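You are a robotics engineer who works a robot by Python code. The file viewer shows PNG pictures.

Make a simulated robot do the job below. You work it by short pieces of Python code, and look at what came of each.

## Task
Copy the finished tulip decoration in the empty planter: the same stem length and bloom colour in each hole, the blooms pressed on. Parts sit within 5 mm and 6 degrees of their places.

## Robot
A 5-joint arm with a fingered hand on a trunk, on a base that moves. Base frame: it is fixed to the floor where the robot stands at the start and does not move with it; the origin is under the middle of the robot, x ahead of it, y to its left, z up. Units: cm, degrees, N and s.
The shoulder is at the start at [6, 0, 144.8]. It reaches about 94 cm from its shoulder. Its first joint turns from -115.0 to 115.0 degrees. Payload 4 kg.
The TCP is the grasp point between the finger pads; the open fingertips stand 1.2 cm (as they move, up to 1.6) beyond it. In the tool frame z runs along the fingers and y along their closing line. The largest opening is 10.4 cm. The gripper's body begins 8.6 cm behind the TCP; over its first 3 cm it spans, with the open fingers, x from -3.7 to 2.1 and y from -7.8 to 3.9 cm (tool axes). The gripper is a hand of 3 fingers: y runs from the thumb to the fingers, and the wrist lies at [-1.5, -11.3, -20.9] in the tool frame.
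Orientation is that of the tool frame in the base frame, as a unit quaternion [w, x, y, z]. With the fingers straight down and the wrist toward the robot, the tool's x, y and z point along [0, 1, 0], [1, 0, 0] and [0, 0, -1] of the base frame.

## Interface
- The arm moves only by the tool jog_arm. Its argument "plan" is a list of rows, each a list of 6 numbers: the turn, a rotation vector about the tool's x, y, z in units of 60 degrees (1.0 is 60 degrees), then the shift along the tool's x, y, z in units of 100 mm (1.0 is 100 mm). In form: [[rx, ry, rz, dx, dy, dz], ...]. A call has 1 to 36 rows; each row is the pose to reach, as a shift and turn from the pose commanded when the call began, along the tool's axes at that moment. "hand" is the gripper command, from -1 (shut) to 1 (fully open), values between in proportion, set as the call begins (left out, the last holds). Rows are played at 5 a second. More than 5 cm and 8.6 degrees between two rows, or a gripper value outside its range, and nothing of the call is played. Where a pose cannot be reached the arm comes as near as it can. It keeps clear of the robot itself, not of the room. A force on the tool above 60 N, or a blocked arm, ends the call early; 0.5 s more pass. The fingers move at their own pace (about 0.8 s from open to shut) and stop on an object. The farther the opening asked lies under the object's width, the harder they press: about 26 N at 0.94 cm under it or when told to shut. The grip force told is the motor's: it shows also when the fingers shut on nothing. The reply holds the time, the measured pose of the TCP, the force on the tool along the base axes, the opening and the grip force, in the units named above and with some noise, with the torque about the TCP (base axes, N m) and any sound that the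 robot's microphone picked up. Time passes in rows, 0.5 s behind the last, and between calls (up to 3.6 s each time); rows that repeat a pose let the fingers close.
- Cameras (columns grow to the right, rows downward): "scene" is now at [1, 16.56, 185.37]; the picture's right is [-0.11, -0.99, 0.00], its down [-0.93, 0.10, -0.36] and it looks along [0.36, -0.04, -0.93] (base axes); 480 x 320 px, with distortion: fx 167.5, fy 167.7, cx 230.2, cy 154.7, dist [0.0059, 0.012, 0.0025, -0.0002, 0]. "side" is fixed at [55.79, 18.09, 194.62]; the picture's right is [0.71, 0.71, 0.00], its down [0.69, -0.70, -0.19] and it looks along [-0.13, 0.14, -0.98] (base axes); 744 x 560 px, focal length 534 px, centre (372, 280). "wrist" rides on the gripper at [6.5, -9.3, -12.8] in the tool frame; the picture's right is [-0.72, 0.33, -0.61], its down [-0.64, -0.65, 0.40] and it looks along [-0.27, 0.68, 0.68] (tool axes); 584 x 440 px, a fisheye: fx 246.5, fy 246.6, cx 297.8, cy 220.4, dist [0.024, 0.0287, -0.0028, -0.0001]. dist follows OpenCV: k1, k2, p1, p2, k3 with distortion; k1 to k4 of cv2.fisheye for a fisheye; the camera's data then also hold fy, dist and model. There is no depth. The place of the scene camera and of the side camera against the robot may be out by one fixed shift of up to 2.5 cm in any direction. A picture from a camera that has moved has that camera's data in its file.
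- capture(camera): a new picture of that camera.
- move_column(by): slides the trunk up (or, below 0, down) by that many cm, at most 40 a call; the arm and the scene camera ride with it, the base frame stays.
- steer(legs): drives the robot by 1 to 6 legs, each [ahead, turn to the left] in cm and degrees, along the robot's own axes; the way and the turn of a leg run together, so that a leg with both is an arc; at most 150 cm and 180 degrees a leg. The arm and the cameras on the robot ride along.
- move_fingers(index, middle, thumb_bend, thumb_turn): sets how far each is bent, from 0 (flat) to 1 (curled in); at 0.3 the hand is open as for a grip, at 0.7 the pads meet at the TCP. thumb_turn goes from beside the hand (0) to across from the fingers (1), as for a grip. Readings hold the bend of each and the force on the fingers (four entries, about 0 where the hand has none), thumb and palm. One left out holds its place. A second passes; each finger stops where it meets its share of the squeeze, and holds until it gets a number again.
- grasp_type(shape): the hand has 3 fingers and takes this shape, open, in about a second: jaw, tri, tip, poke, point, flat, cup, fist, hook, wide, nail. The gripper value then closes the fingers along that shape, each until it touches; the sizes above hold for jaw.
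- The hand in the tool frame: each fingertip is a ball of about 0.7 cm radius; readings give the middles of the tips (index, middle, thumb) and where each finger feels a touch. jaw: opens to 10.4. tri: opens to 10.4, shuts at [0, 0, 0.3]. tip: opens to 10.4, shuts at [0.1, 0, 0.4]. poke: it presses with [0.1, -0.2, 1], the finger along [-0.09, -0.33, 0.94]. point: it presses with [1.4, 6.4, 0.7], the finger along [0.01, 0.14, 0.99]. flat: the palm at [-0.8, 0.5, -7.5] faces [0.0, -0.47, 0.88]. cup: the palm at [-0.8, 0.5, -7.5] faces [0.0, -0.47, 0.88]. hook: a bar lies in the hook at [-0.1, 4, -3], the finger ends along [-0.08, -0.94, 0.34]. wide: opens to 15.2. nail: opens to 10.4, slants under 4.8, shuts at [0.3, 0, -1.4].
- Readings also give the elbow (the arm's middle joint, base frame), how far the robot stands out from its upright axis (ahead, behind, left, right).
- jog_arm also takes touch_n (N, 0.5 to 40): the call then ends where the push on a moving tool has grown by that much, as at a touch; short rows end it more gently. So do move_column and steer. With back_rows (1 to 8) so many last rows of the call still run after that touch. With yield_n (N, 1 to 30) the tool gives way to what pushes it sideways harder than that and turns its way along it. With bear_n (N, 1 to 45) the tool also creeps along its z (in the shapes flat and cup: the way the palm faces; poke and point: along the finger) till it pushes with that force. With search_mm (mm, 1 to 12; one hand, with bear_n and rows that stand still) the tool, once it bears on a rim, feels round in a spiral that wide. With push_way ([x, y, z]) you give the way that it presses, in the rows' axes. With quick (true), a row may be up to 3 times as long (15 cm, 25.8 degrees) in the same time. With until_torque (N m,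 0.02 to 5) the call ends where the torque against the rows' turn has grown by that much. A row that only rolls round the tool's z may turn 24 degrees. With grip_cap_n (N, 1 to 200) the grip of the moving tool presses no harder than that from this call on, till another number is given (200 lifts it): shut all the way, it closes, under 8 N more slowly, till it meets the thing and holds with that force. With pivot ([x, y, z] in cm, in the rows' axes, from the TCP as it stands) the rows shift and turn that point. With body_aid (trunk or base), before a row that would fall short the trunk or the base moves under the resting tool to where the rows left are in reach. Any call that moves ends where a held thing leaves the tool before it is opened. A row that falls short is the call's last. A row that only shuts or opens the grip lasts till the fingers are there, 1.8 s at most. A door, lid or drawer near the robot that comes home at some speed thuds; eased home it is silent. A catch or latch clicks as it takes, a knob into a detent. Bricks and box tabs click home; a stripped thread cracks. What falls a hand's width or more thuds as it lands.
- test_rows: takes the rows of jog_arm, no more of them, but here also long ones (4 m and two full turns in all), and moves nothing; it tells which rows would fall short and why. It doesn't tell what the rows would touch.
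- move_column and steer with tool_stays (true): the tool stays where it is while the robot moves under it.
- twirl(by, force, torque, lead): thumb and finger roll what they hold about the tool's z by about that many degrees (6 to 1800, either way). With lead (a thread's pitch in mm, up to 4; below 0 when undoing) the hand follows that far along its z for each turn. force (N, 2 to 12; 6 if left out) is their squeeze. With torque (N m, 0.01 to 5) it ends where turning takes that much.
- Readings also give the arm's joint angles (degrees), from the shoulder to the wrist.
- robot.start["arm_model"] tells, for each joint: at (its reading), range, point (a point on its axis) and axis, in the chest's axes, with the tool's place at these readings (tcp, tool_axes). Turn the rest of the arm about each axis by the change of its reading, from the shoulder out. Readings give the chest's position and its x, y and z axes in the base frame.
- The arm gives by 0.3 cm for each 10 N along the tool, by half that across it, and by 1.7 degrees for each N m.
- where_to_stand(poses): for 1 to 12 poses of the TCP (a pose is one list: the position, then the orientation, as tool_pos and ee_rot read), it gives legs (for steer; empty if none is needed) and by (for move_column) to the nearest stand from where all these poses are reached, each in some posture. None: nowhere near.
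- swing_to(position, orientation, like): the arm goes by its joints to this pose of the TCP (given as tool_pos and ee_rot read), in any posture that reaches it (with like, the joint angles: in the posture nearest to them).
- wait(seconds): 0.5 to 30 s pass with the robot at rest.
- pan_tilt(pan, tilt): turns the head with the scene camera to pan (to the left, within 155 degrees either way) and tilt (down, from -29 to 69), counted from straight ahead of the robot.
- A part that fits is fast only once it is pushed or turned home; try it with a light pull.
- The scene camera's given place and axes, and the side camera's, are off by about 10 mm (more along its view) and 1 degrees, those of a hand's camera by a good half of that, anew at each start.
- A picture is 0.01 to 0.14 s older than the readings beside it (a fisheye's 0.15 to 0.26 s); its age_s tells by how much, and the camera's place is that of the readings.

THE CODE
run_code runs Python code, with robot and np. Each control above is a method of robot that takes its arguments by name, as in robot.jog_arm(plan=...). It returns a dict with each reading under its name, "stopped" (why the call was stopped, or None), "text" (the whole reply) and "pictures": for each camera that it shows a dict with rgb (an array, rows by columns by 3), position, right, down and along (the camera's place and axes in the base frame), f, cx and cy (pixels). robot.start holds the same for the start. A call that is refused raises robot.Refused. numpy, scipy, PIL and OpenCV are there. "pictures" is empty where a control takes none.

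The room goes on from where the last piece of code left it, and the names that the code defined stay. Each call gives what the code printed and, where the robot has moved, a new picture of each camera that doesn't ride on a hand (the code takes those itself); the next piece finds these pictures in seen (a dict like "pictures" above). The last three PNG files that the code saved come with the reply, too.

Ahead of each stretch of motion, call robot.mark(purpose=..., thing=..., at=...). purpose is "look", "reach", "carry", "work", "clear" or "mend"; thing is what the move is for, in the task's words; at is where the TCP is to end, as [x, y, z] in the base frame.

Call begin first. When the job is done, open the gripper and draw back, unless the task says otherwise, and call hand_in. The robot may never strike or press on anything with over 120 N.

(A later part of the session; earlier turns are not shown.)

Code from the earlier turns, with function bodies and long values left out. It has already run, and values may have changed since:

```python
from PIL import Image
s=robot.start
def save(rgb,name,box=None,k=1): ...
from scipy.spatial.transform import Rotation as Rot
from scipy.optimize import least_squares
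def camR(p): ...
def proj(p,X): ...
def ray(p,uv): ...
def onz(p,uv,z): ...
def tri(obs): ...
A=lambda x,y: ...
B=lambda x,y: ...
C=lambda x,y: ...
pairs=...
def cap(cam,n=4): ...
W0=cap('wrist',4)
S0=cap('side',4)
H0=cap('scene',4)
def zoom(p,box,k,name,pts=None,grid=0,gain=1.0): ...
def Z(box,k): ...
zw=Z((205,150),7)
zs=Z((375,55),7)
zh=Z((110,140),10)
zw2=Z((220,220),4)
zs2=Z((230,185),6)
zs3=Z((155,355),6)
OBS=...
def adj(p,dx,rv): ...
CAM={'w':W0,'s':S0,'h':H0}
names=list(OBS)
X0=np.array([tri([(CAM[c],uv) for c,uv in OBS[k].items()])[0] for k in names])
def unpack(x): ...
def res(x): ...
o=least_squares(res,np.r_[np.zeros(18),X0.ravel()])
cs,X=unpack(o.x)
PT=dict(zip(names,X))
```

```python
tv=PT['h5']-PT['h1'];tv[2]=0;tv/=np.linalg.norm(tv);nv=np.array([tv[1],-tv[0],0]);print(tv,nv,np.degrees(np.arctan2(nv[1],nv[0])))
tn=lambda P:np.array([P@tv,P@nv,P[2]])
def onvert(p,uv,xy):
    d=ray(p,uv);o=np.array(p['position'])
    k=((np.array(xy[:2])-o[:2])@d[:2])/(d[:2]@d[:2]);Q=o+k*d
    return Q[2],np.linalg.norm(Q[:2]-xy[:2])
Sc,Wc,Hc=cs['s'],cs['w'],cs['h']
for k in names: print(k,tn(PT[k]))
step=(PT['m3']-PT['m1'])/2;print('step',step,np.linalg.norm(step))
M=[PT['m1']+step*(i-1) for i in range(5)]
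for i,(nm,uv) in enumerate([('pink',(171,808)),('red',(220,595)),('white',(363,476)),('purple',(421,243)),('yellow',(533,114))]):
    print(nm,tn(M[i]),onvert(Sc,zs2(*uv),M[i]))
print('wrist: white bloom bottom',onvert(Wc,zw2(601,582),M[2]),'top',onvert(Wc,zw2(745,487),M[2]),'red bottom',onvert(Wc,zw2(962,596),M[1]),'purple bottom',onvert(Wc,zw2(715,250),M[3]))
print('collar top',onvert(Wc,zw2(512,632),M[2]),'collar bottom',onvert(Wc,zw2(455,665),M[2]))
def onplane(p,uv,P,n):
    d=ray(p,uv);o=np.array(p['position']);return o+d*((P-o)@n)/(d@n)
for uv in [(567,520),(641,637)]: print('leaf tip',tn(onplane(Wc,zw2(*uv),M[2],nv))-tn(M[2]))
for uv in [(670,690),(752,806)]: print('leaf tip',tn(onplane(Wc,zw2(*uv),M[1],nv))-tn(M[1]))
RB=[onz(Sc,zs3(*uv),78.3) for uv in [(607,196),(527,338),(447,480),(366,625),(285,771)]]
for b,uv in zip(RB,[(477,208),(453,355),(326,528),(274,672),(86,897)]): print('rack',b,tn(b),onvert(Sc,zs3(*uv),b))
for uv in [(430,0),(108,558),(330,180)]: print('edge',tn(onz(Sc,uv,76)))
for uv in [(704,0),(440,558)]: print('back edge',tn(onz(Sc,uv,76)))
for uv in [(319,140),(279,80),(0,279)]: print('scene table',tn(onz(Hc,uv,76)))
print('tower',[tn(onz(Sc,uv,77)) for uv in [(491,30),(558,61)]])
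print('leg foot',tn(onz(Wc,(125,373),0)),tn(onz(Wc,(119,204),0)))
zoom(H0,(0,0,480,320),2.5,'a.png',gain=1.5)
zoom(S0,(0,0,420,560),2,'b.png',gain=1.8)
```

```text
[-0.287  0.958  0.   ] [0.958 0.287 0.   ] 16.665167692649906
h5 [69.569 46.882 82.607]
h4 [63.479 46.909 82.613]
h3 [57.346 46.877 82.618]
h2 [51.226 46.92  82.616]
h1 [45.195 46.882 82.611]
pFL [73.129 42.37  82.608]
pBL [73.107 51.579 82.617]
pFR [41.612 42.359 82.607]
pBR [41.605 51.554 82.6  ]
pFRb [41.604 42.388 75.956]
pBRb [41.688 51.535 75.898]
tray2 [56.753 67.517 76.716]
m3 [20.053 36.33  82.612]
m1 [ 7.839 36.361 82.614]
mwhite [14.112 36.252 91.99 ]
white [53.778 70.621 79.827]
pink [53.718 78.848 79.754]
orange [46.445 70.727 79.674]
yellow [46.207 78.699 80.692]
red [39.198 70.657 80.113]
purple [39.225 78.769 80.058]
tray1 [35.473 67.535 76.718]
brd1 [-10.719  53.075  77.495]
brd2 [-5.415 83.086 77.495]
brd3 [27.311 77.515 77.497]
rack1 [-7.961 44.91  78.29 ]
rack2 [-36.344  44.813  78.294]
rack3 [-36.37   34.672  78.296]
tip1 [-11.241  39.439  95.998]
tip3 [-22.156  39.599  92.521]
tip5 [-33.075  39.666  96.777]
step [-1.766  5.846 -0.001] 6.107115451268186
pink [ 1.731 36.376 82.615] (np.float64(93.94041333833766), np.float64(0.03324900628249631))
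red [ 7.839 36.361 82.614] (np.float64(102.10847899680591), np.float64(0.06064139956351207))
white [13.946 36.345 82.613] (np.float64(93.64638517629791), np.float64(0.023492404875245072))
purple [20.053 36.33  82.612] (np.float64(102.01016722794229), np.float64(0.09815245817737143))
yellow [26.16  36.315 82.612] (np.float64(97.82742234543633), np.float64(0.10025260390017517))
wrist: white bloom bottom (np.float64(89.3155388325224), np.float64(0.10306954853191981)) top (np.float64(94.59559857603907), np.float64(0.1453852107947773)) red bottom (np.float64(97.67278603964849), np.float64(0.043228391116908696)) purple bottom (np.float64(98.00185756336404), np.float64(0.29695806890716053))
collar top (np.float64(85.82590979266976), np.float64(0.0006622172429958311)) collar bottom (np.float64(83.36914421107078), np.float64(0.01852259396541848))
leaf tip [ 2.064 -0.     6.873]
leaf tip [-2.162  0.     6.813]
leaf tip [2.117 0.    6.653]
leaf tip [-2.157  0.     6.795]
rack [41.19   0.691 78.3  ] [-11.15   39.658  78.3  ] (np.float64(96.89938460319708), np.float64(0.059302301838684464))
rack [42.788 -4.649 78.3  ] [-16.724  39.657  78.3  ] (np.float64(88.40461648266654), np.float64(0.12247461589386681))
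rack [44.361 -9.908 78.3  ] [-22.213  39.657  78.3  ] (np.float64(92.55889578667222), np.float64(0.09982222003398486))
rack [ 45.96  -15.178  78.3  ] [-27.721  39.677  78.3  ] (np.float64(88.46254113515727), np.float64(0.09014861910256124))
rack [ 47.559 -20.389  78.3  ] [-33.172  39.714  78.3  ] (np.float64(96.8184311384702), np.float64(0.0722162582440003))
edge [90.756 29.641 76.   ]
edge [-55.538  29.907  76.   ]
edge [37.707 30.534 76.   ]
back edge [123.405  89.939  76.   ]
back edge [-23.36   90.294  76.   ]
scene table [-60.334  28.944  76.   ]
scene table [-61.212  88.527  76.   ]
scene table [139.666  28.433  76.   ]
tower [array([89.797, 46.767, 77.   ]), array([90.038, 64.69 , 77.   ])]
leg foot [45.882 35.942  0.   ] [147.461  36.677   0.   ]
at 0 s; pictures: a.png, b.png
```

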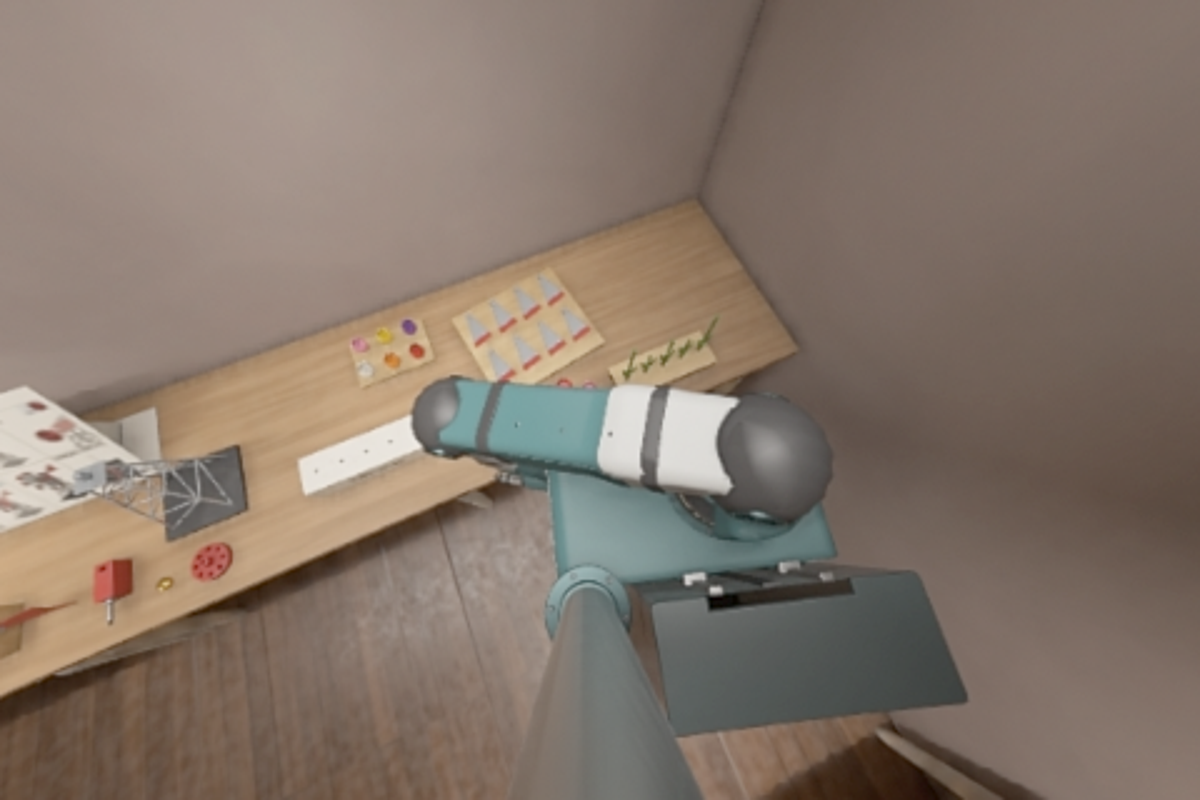

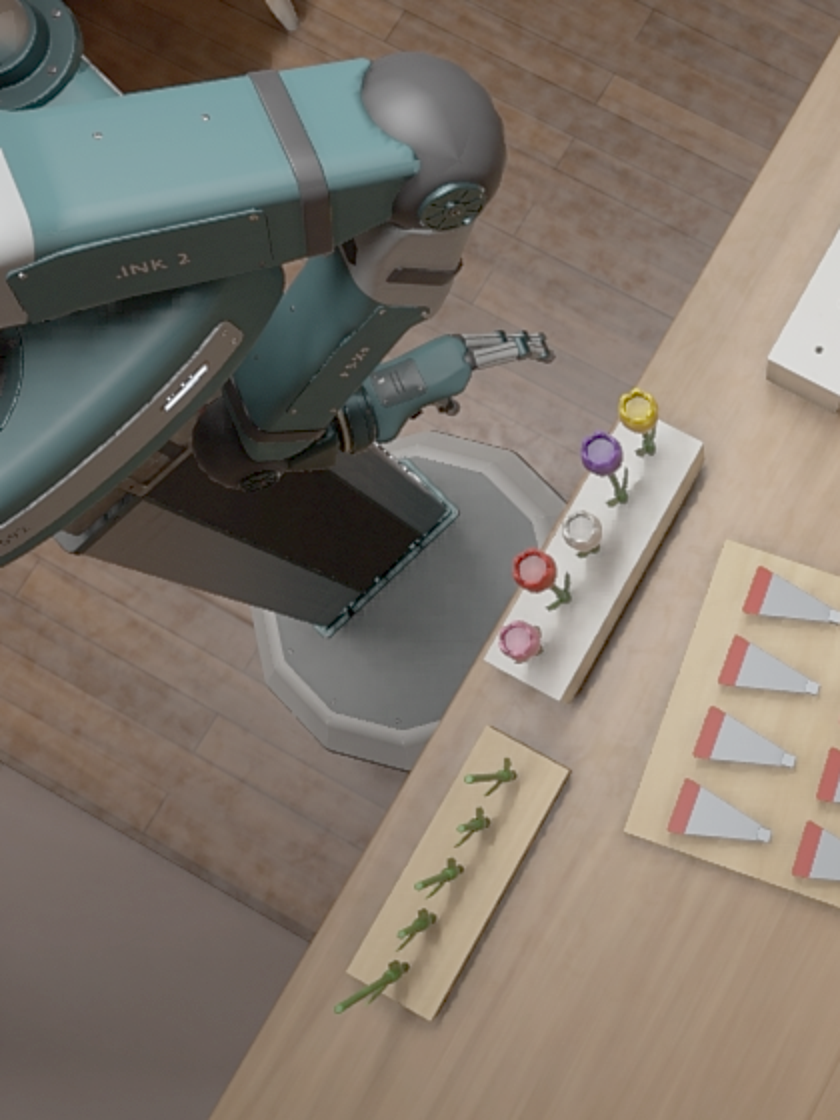

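```python
AM=s['arm_model']
def fk(q):
    R=np.array(AM['tool_axes']).T;p=np.array(AM['tcp'],float)
    for i in [6,5,3,1,0]:
        ax=np.array(AM['axis'][i]);ax=ax/np.linalg.norm(ax);c=np.array(AM['point'][i])
        Q=Rot.from_rotvec(ax*np.radians(q[i]-AM['at'][i])).as_matrix()
        p=c+Q@(p-c);R=Q@R
    return p,R
def q2R(q): return Rot.from_quat([q[1],q[2],q[3],q[0]]).as_matrix()
def R2q(R): x=Rot.from_matrix(R).as_quat();return [x[3],x[0],x[1],x[2]]
def Rdown(phi,tilt=0):
    c,s_=np.cos(phi),np.sin(phi)
    R=np.array([[-s_,c,0],[c,s_,0],[0,0,-1.]]).T
    return R@Rot.from_rotvec([-np.radians(tilt),0,0]).as_matrix()
print(q2R(s['ee_rot']).T)
def ikdown(p,q0=None,tilt=0):
    q0=np.array(q0 if q0 is not None else [-90,80,0,100,0,-50,0.])
    idx=[0,1,3,5,6]
    def f(x):
        q=q0.copy();q[idx]=x;pp,R=fk(q)
        Rd=Rdown(np.radians(-q[0]),tilt)
        return np.r_[pp-p,30*(R[:,2]-Rd[:,2])]
    o=least_squares(f,q0[idx]);q=q0.copy();q[idx]=o.x;return q,o.cost
q,c=ikdown(np.array([4.5,41.7,110-144.72]));print(q,c,fk(q))
print('other table legs',tn(onz(Sc,(145,13),0)),tn(onz(Hc,(351,293),0)),'wall',tn(onz(Sc,(0,380),0)),tn(onz(Sc,(150,470),0)))
for b,uv in zip(RB,[(527,256),(436,410),(351,565),(261,723),(177,880)]):
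    print('leaf tip in rack',tn(onplane(Sc,zs3(*uv),b,nv))-tn(b))
```

```text
[[-0.936  0.348  0.047]
 [ 0.327  0.816  0.476]
 [ 0.127  0.461 -0.878]]
[-89.987  44.42    0.    135.231   0.    -36.645   0.006] 2.5312501940529735e-12 (array([  4.5 ,  41.7 , -34.72]), array([[-1.,  0.,  0.],
       [ 0.,  1., -0.],
       [ 0.,  0., -1.]]))
other table legs [ 87.02 -88.64   0.  ] [-54.664 -90.253   0.   ] wall [-61.157 -55.502   0.   ] [-61.995   8.067   0.   ]
leaf tip in rack [-2.011  0.     7.805]
leaf tip in rack [-1.978  0.     8.404]
leaf tip in rack [-2.062  0.     7.981]
leaf tip in rack [-2.049  0.     8.184]
leaf tip in rack [-2.12  -0.     7.649]
at 0 s; pictures: none, as the robot has not moved
```

```python
class St: pass
st=St();st.r=s;LOG=[]
def upd(r,show=True):
    st.r=r;LOG.append({k:v for k,v in r.items() if k not in('pictures','arm_model')})
    if show: rep(r)
    return r
def rep(r):
    R=q2R(r['ee_rot']);p=np.array(r['tool_pos'])
    print('t=%.1f'%r['clock'],'stopped:',r['stopped'],'| tcp',p,'tn',tn(p),'az %.2f'%(np.degrees(np.arctan2(R[1,1],R[0,1]))-16.665),'z',R[:,2],'| F',r['ft_force'],'M',r['moment'],'| w',r['grip_width'],r['grip_force'])
def pose(): return np.array(st.r['tool_pos'],float),q2R(st.r['ee_rot'])
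def chest():
    Rc=np.array(st.r['chest axes'],float).T;return np.array(st.r['chest position'],float),Rc
def rows_from(poses,p0=None,R0=None):
    if p0 is None: p0,R0=pose()
    return [[float(v) for v in np.r_[Rot.from_matrix(R0.T@R).as_rotvec()/np.radians(60),R0.T@(p-p0)/10]] for p,R in poses]
def ease(n,a=.3):
    t=np.linspace(0,1,2001);v=np.minimum(1,np.minimum(t/a,(1-t)/a));v=np.sin(v*np.pi/2)**2*0.5+v*.5;c=np.cumsum(v);c=(c-c[0])/(c[-1]-c[0])
    return np.interp(np.arange(1,n+1)/n,t,c)
def hv(w): return float(np.clip(w/10.4*2-1,-1,1))
def W(t,n,z): return t*tv+n*nv+np.array([0,0,z])
qa=np.array(s['joint angles']);qb,_=ikdown(np.array([4.5,39.7,110-144.72]))
cp,Rc=chest();pa,Ra=pose();pb,Rb=fk(qb);pb=cp+Rc@pb
ps=[]
for u in ease(13):
    q=qa+(qb-qa)*u;p,R=fk(q);ps.append((cp+Rc@p,Rc@R))
for p,R in ps: print(tn(p))
rows=rows_from(ps)
print(robot.test_rows(plan=rows)['text'])
```

```text
[22.474 21.035 95.586]
[23.443 21.263 95.73 ]
[25.224 21.577 96.126]
[27.538 21.766 96.922]
[29.813 21.663 98.08 ]
[31.824 21.262 99.522]
[ 33.532  20.586 101.218]
[ 34.904  19.664 103.136]
[ 35.913  18.529 105.241]
[ 36.506  17.317 107.334]
[ 36.722  16.362 108.92 ]
[ 36.762  15.837 109.775]
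[ 36.764  15.703 109.992]
would fall short: row 4, 5, 6, 7, 8, 9, 10, 11, 12, 13 (row 4: the arm would meet the robot's body; short by 2.0 cm and 3.0 degrees; another posture of the arm reaches the last pose; with body_aid the robot looks for a place from which the rows are in reach)
fingertips at the last pose, as now bent (base frame): [[4.0, 45.5, 109.7], [5.7, 45.6, 109.6], [4.5, 33.8, 109.8]]
at 0 s; pictures: scene, side
```

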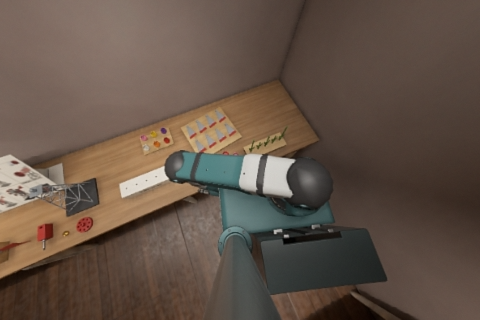

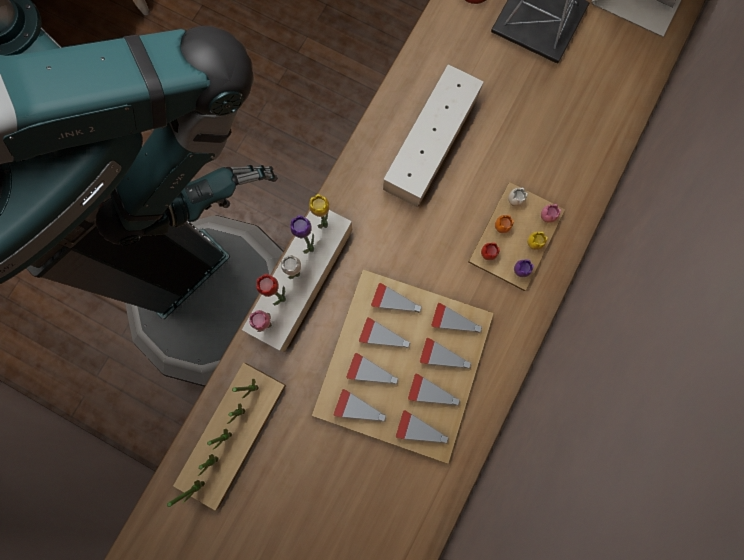

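```python
def armpose(j1,rad,z,tilt=0):
    cp,Rc=chest();phi=np.radians(-j1)
    p=np.array([6,0,0])+rad*np.array([np.cos(phi),np.sin(phi),0])+1.5*np.array([-np.sin(phi),np.cos(phi),0])
    p=cp+Rc@p;p[2]=z
    return p,Rc@Rdown(phi,tilt)
for j1 in [-66,-70,-73,-76]:
    pp=[armpose(j1,41,110),armpose(j1,41,87),armpose(j1,41,104),armpose(j1,50,104),armpose(j1,50,89)]
    print(j1,robot.test_rows(plan=rows_from(pp))['text'].split('\n')[0])
```

```text
-66 would fall short: row 1, 2 (row 1: the arm would meet the robot's body; short by 18.9 cm and 28.0 degrees; another posture of the arm reaches the last pose; with body_aid the robot looks for a place from which the rows are in reach)
-70 would fall short: row 1, 2 (row 1: the arm would meet the robot's body; short by 18.6 cm and 27.0 degrees; another posture of the arm reaches the last pose; with body_aid the robot looks for a place from which the rows are in reach)
-73 would fall short: row 1, 2 (row 1: the arm would meet the robot's body; short by 18.6 cm and 28.0 degrees; another posture of the arm reaches the last pose; with body_aid the robot looks for a place from which the rows are in reach)
-76 would fall short: row 1, 2 (row 1: the arm would meet the robot's body; short by 18.6 cm and 28.0 degrees; another posture of the arm reaches the last pose; with body_aid the robot looks for a place from which the rows are in reach)
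at 0 s; pictures: scene, side
```

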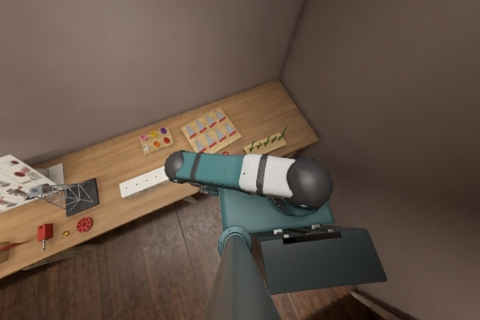

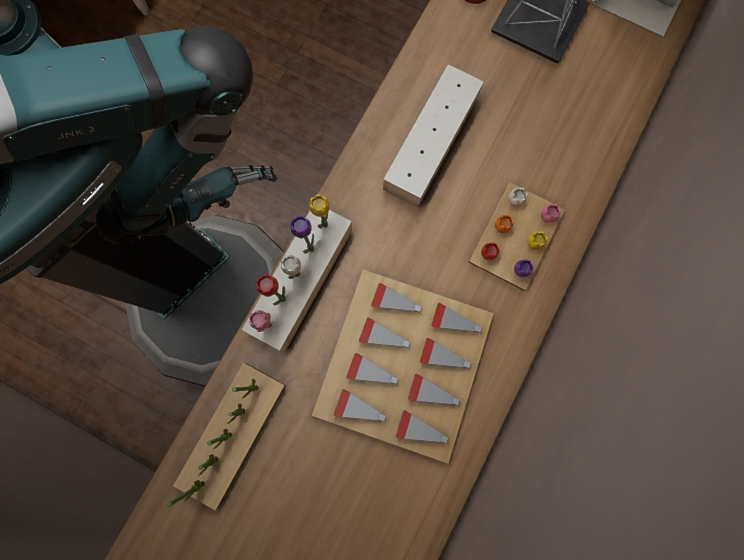

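```python
from scipy.interpolate import CubicSpline, PchipInterpolator
def path_param(keys,n):
    keys=np.array(keys,float)
    d=np.r_[0,np.cumsum(np.linalg.norm(np.diff(keys[:,1:3],axis=0),axis=1)+0.05*np.abs(np.diff(keys[:,0])))];d/=d[-1]
    f=PchipInterpolator(d,keys,axis=0)
    return [armpose(*f(u)) for u in ease(n)]
tilt0=np.degrees(np.arccos(.878));print(tilt0,armpose(-70.8,28.3,95.6,tilt0),pose())
for j1 in [-72,-80,-90]:
  for keys in ([[-70.8,28.35,95.6,tilt0],[-70.8+(j1+70.8)*.4,40,97,18],[j1,43,110,0]],[[-70.8,28.35,95.6,tilt0],[-70.8+(j1+70.8)*.4,44,97,18],[j1,48,108,0]]):
    pp=path_param(keys,14)
    print(j1,robot.test_rows(plan=rows_from(pp))['text'].split('\n')[0])
```

```text
28.597962221573468 (array([13.89 , 27.249, 95.6  ]), array([[-0.944,  0.289,  0.157],
       [ 0.329,  0.829,  0.452],
       [-0.   ,  0.478, -0.878]])) (array([13.7 , 27.33, 95.61]), array([[-0.936,  0.327,  0.127],
       [ 0.348,  0.816,  0.461],
       [ 0.047,  0.476, -0.878]]))
-72 every row is in reach
-72 every row is in reach
-80 every row is in reach
-80 every row is in reach
-90 every row is in reach
-90 every row is in reach
at 0 s; pictures: scene, side
```

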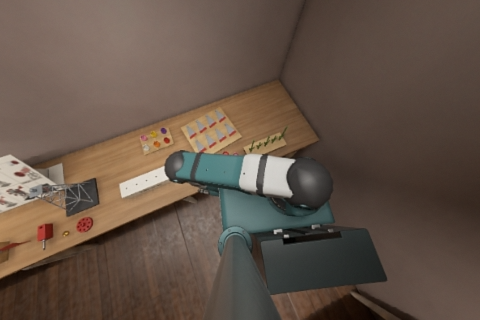

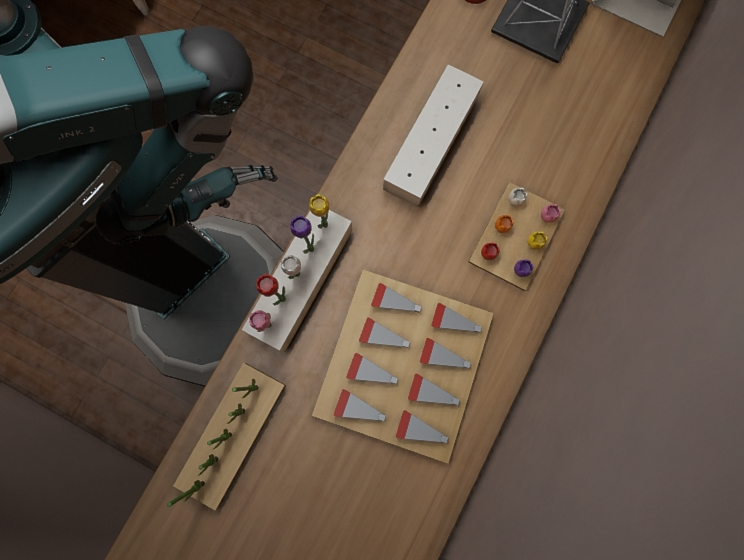

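```python
keys=[[-70.8,28.35,95.6,tilt0],[-79,39,97,18],[-90,40.5,108,0]]
pp=path_param(keys,14)
for p,R in pp: print(tn(p))
for rad in [38,39.7,42]:
    more=[armpose(-90,rad,z) for z in(108,97,86,104)]+[armpose(-90,47,106),armpose(-90,47,88)]
    print(rad,robot.test_rows(plan=rows_from(pp+more))['text'].split('\n')[0])
```

```text
[22.407 21.253 95.601]
[23.366 21.634 95.612]
[25.194 22.278 95.677]
[27.687 22.951 95.854]
[30.235 23.302 96.163]
[32.297 23.143 96.571]
[33.66  22.431 97.063]
[34.659 21.4   98.121]
[35.581 20.213 99.947]
[ 36.393  18.876 102.363]
[ 36.996  17.578 104.846]
[ 37.346  16.599 106.732]
[ 37.501  16.07  107.742]
[ 37.537  15.934 108.   ]
38 every row is in reach
39.7 every row is in reach
42 every row is in reach
at 0 s; pictures: scene, side
```

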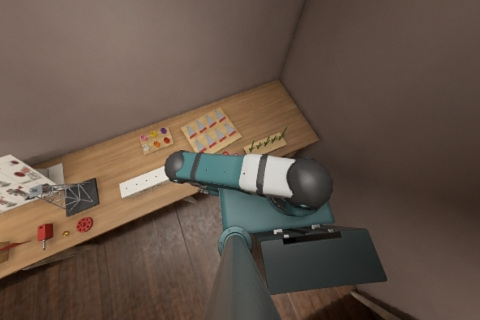

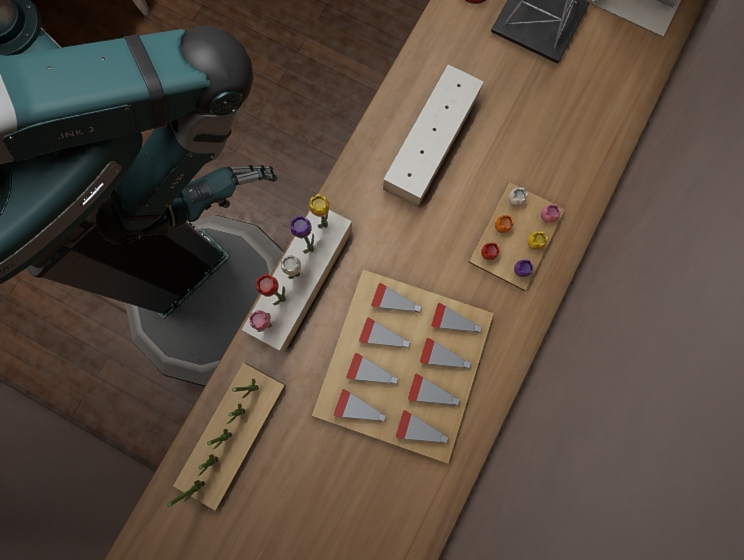

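```python
robot.mark(purpose='reach',thing='medium stem',at=[float(v) for v in W(-22.2,39.7,90)])
r=upd(robot.jog_arm(plan=rows_from(pp),hand=hv(3.0)))
print(r['text']);print(pp[-1])
def shot(n=3):
    p=cap('wrist',n);p['tcp'],p['R']=pose();p['tips']=np.array(st.r['fingertips']);p['r']=LOG[-1];return p
W1=shot();save(W1['rgb'],'a.png',None,2)
print(W1['position'],W1['tcp']+W1['R']@np.array([6.5,-9.3,-12.8]), W1['R'].T@(W1['position']-W1['tcp']), camR(W1)@W1['R'])
```

```text
t=3.1 stopped: None | tcp [  4.6   40.44 107.98] tn [ 37.422  16.004 107.98 ] az 73.22 z [-0.    -0.002 -1.   ] | F [0.0, -0.7, 0.0] M [0.01, 0.03, -0.02] | w 2.96 0.0
clock: 3.1
tool_pos: [4.6, 40.44, 107.98]
ee_rot: [0.0, 0.001, 1.0, -0.001]
ft_force: [0.0, -0.7, 0.0]
moment: [0.01, 0.03, -0.02]
grip_width: 2.96
grip_force: 0.0
shape: jaw
bend: [0.58, 0.58, 0.58, 1.0]
finger forces: [0.0, 0.1, 0.1, 0.0, 0.0, 0.0]
fingertips: [[0.63, 2.18, 0.42], [-1.12, 2.24, 0.41], [-0.04, -2.27, 0.35]]
joint angles: [-89.9, 48.3, 0.0, 135.7, 0.0, -40.9, 0.1]
elbow: [5.94, 27.96, 164.54]
joints allow a turn about the tool's z of: [0.0, 0.0]
trunk travel left (down, up): [-96.1, 2.9]
robot x, y, heading: [0.15, 0.05, 0.2]
stands out: [28.6, 28.6, 46.5, 32.6]
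chest position: [0.0, 0.02, 144.72]
chest axes: [[1.0, 0.0, 0.0], [0.0, 1.0, -0.0001], [0.0, 0.0001, 1.0]]
head pan, tilt: [-6.2, 68.8]
(array([  4.5 ,  40.53, 108.  ]), array([[-1.,  0.,  0.],
       [ 0.,  1., -0.],
       [-0., -0., -1.]]))
[ -1.92  31.27 120.93] [ -1.919  31.179 120.799] [  6.502  -9.209 -12.932] [[-0.72   0.326 -0.613]
 [-0.64  -0.653  0.405]
 [-0.268  0.684  0.679]]
at 3 s; pictures: scene, side, a.png
```

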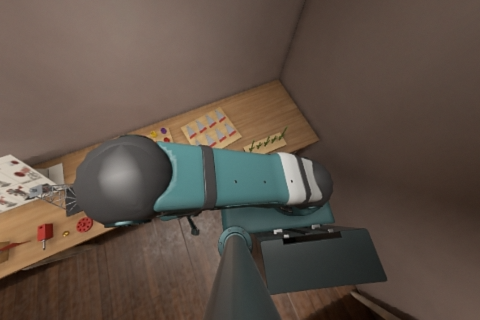

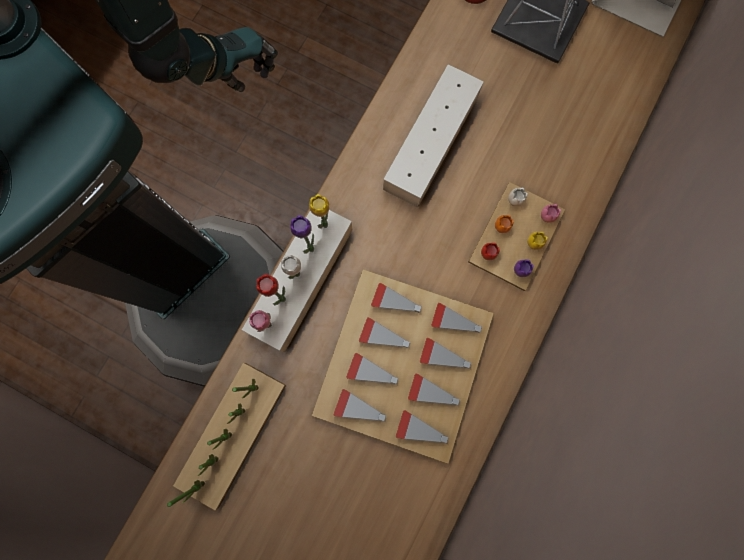

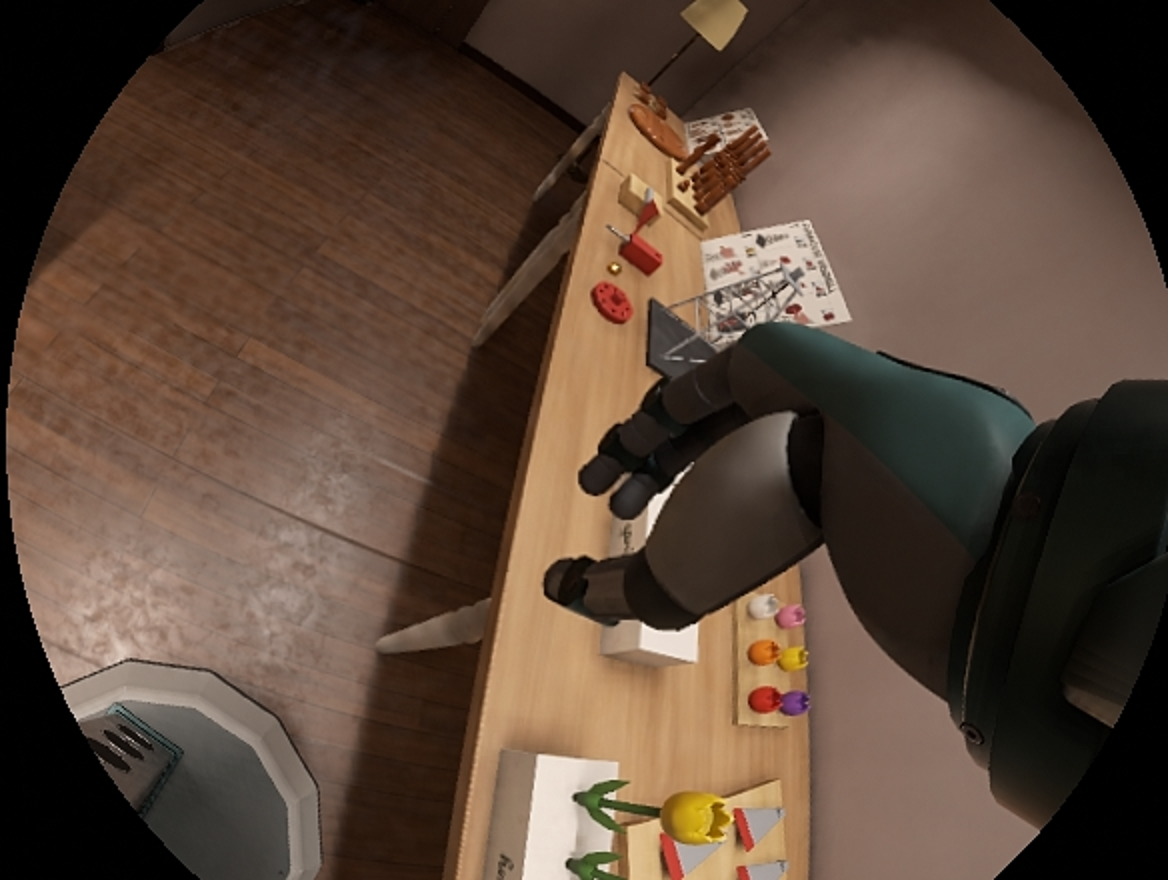

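```python
def basepose():
    cp,Rc=chest();return cp@tv,cp@nv,np.degrees(np.arctan2(Rc[1,0],Rc[0,0]))+73.335
r=upd(robot.steer(legs=[[0,-73.3]]))
print(r['text']);print(basepose())
W2=shot();save(W2['rgb'],'a.png',None,2)
print(W2['R'].T@(W2['position']-W2['tcp']), camR(W2)@W2['R'])
```

```text
t=6.6 stopped: None | tcp [ 40.15   7.37 107.88] tn [ -4.454  40.577 107.88 ] az -0.15 z [-0.002  0.001 -1.   ] | F [0.2, 0.7, 0.0] M [-0.01, 0.01, 0.0] | w 2.96 0.1
clock: 6.6
tool_pos: [40.15, 7.37, 107.88]
ee_rot: [-0.001, 0.598, 0.801, 0.0]
ft_force: [0.2, 0.7, 0.0]
moment: [-0.01, 0.01, 0.0]
grip_width: 2.96
grip_force: 0.1
shape: jaw
bend: [0.58, 0.58, 0.58, 1.0]
finger forces: [0.0, 0.0, 0.1, 0.0, 0.0, 0.0]
fingertips: [[0.63, 2.18, 0.42], [-1.12, 2.24, 0.41], [-0.04, -2.27, 0.35]]
joint angles: [-89.9, 48.3, 0.0, 135.6, 0.0, -40.9, 0.1]
elbow: [28.43, 2.15, 164.57]
trunk travel left (down, up): [-96.1, 2.9]
robot x, y, heading: [-0.11, -0.05, -73.1]
stands out: [28.6, 28.6, 46.5, 32.6]
chest position: [0.04, -0.0, 144.72]
chest axes: [[0.2892, -0.9573, -0.0001], [0.9573, 0.2892, -0.0002], [0.0002, 0.0, 1.0]]
head pan, tilt: [-6.2, 68.8]
(np.float64(-0.011471126786426809), np.float64(0.038319880613719576), np.float64(0.14454859824789423))
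[  6.403  -9.159 -12.999] [[-0.718  0.327 -0.615]
 [-0.643 -0.651  0.404]
 [-0.268  0.685  0.677]]
at 7 s; pictures: scene, side, a.png
```

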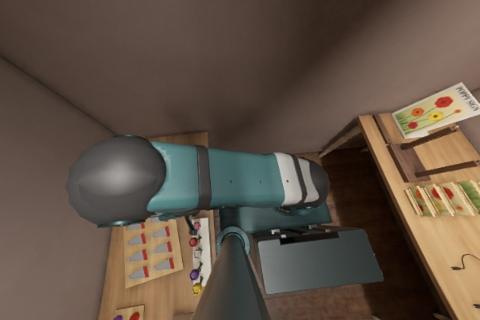

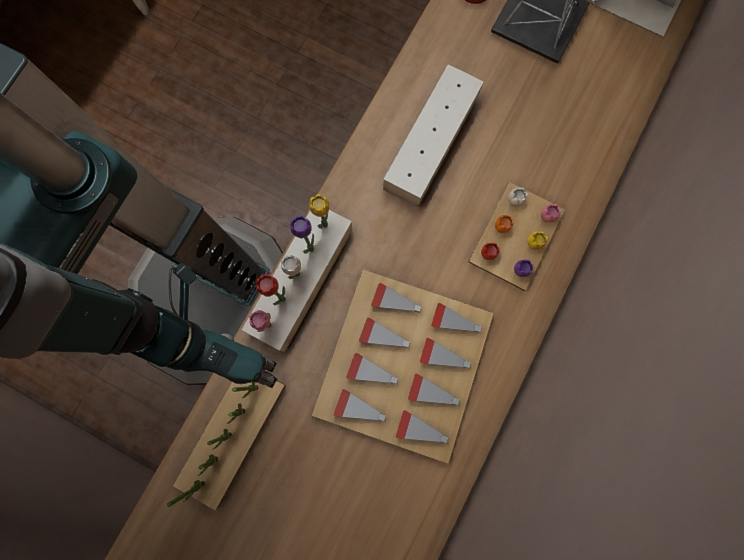

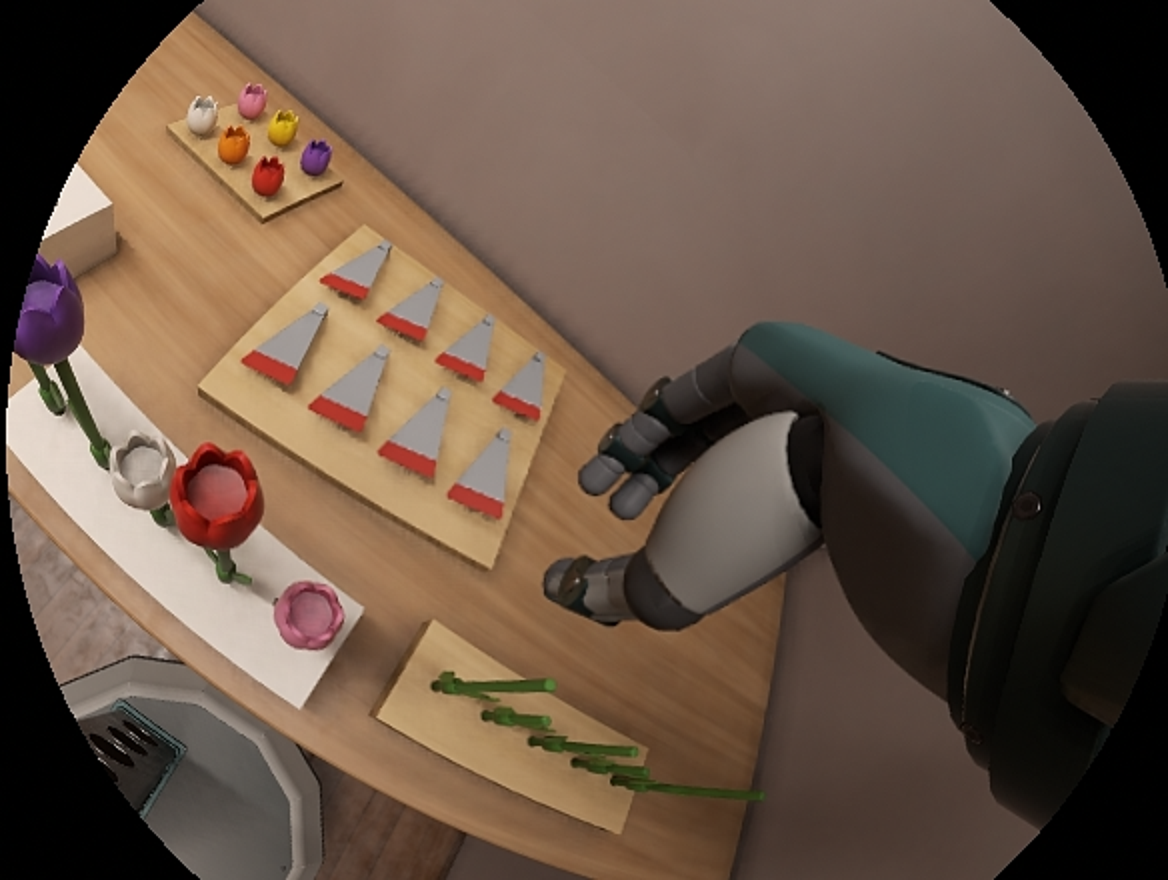

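```python
r=upd(robot.steer(legs=[[17.5,0]]))
print(basepose(),r['robot x, y, heading'],r['joint angles'])
W3=shot();save(W3['rgb'],'a.png',None,2)
for w in(W1,W2,W3):
    q=w['r']['joint angles'];p,R=fk(q);Rc=np.array(w['r']['chest axes']).T;p=w['r']['chest position']+Rc@p
    print(tn(w['position']),w['R'].T@(w['position']-w['tcp']),'fk',(Rc@R).T@(w['position']-p))
```

```text
t=8.6 stopped: None | tcp [ 45.23  -9.25 107.79] tn [-21.832  40.678 107.79 ] az -0.15 z [ 0.  0. -1.] | F [-0.6, -0.1, -0.5] M [-0.04, 0.04, 0.0] | w 2.96 0.1
(np.float64(-17.331820271173147), np.float64(0.08310287450818468), np.float64(0.1516905662639516)) [5.15, -16.88, -73.4] [-89.9, 48.3, 0.0, 135.6, 0.0, -40.9, 0.0]
[ 30.507   7.128 120.93 ] [  6.502  -9.209 -12.932] fk [  6.461  -9.164 -12.964]
[  1.953  31.451 120.9  ] [  6.403  -9.159 -12.999] fk [  6.425  -9.071 -12.932]
[-15.403  31.475 120.86 ] [  6.405  -9.22  -13.07 ] fk [  6.404  -9.075 -12.87 ]
at 9 s; pictures: scene, side, a.png
```

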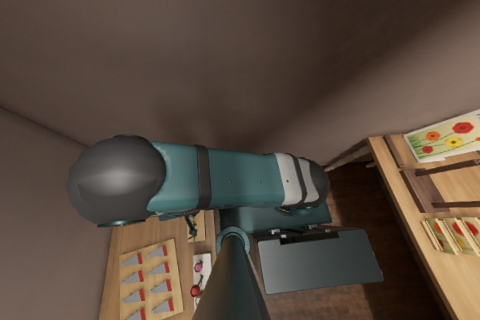

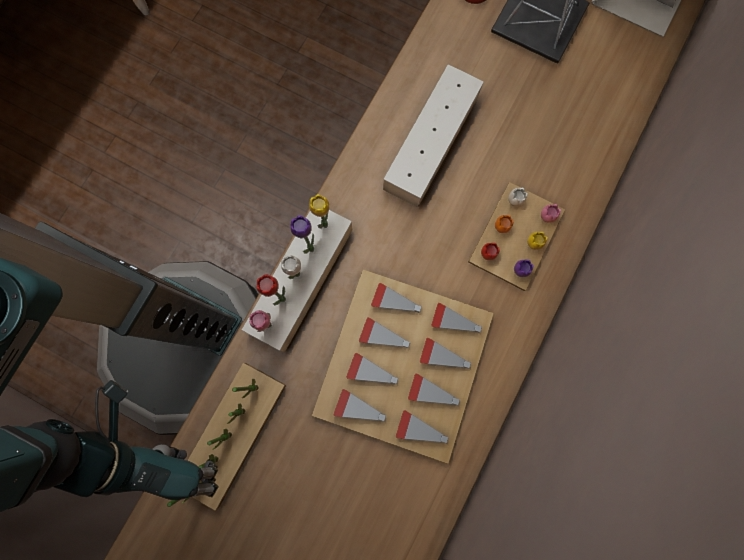

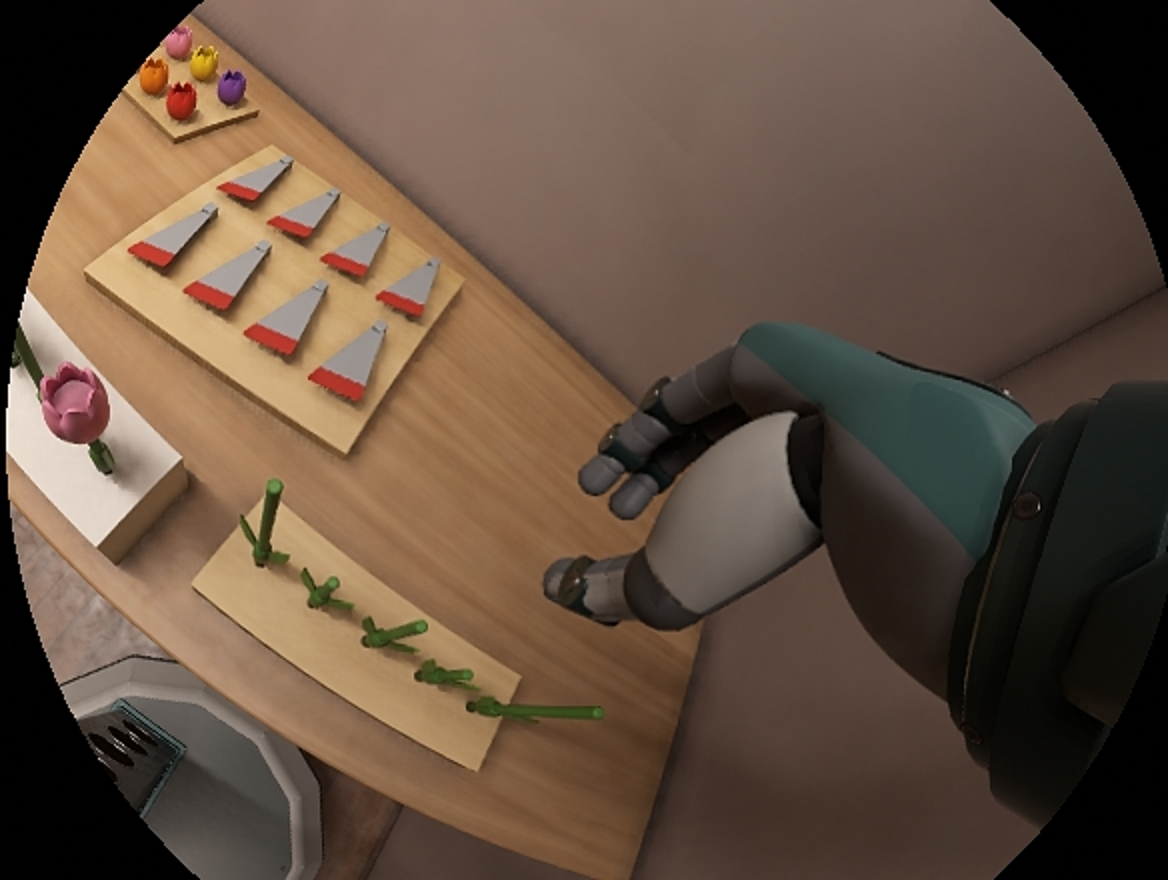

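```python
zoom(W3,(85,225,315,395),6,'a.png')
zoom(W2,(175,295,395,425),6,'b.png')
tp=lambda w:[w['tcp']+w['R']@t for t in w['tips']]
zoom(W3,(255,185,365,325),8,'c.png',pts=proj(W3,tp(W3)),gain=1.8)
```

```text
at 9 s; pictures: a.png, b.png, c.png
```

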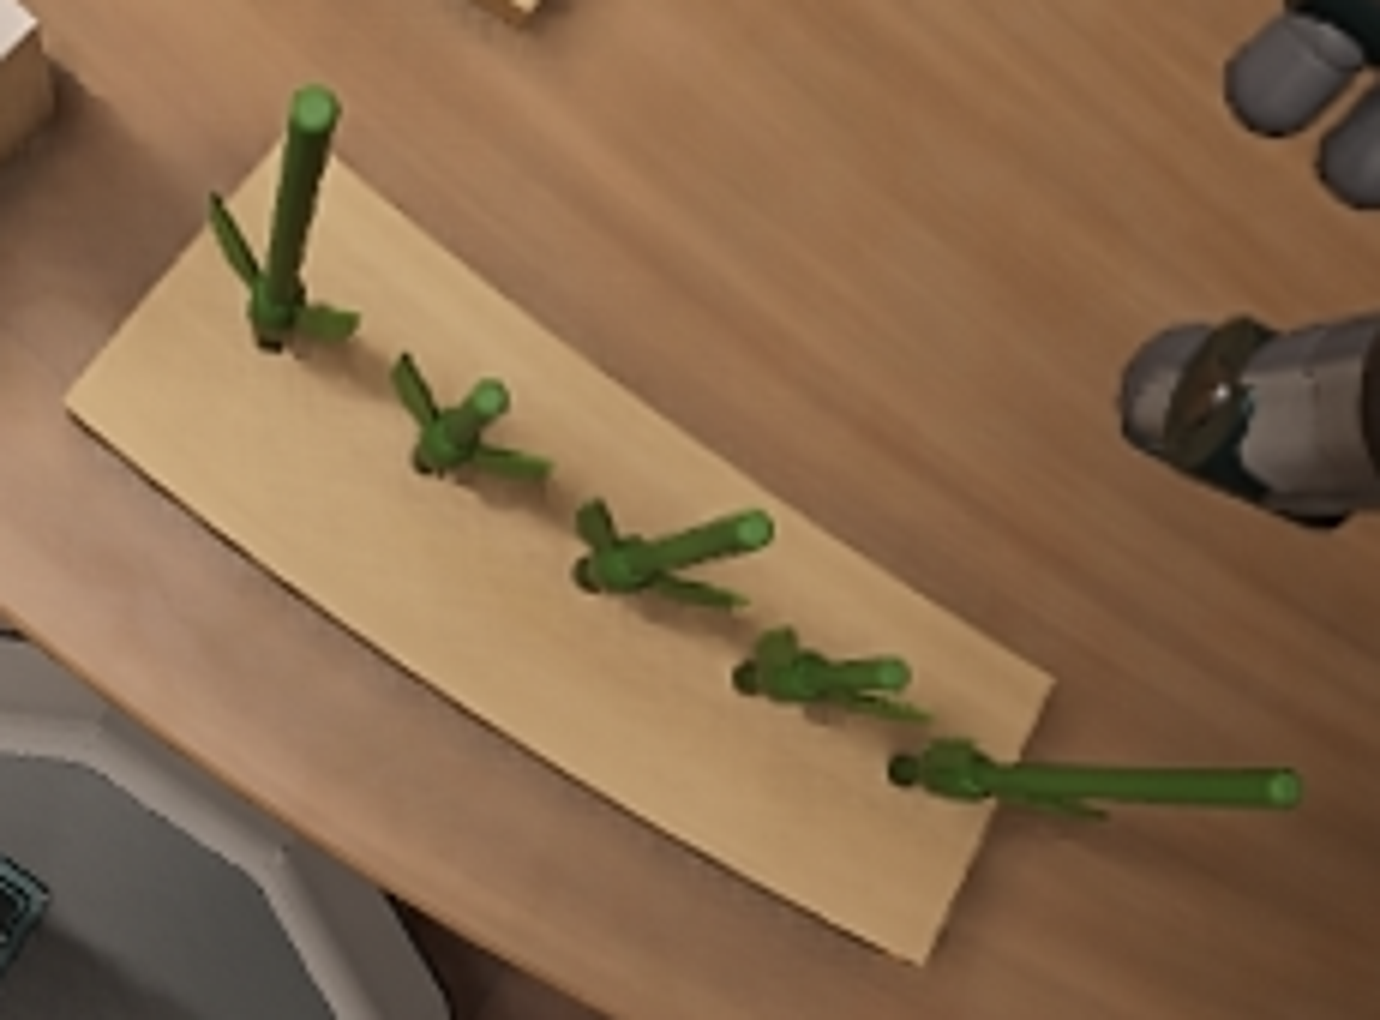

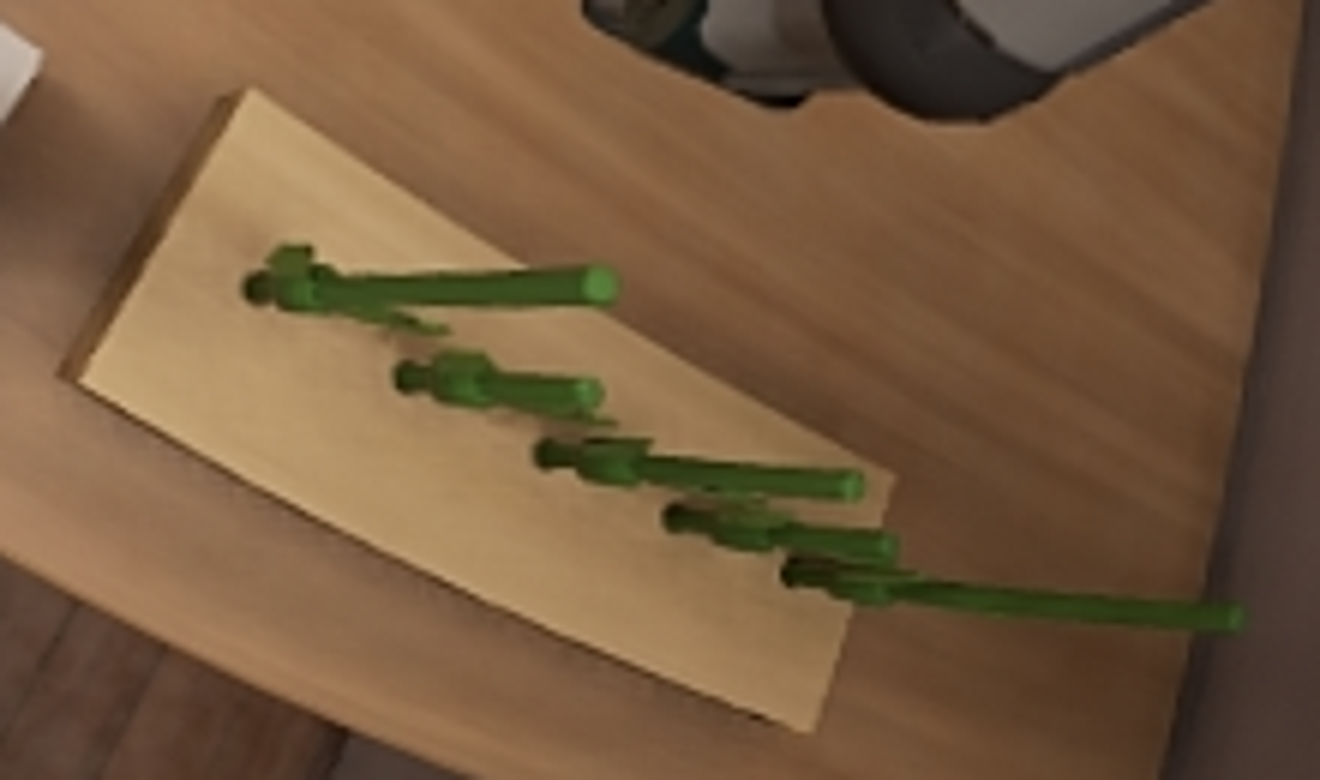

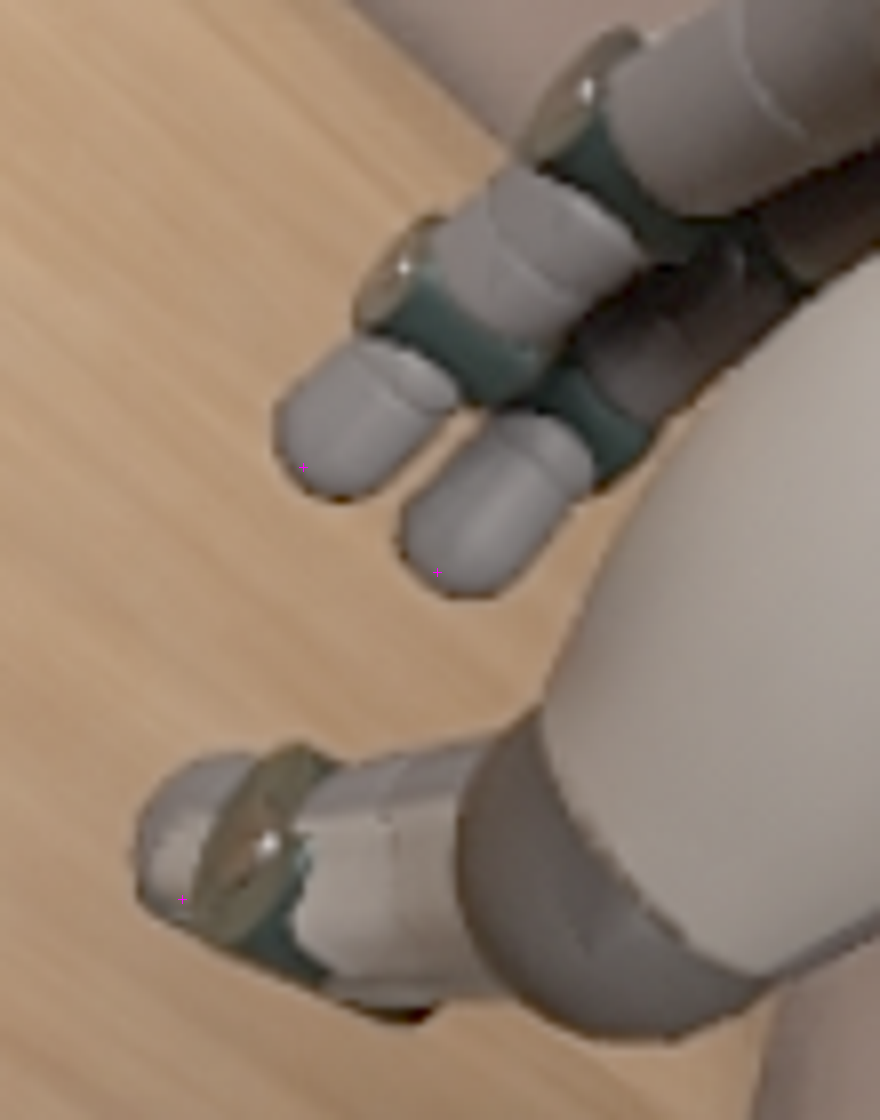

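```python
zoom(W1,(235,285,425,440),7,'a.png')
zoom(W2,(20,30,300,360),4,'b.png')
zoom(W3,(20,0,250,290),4,'c.png')
```

```text
at 9 s; pictures: a.png, b.png, c.png
```

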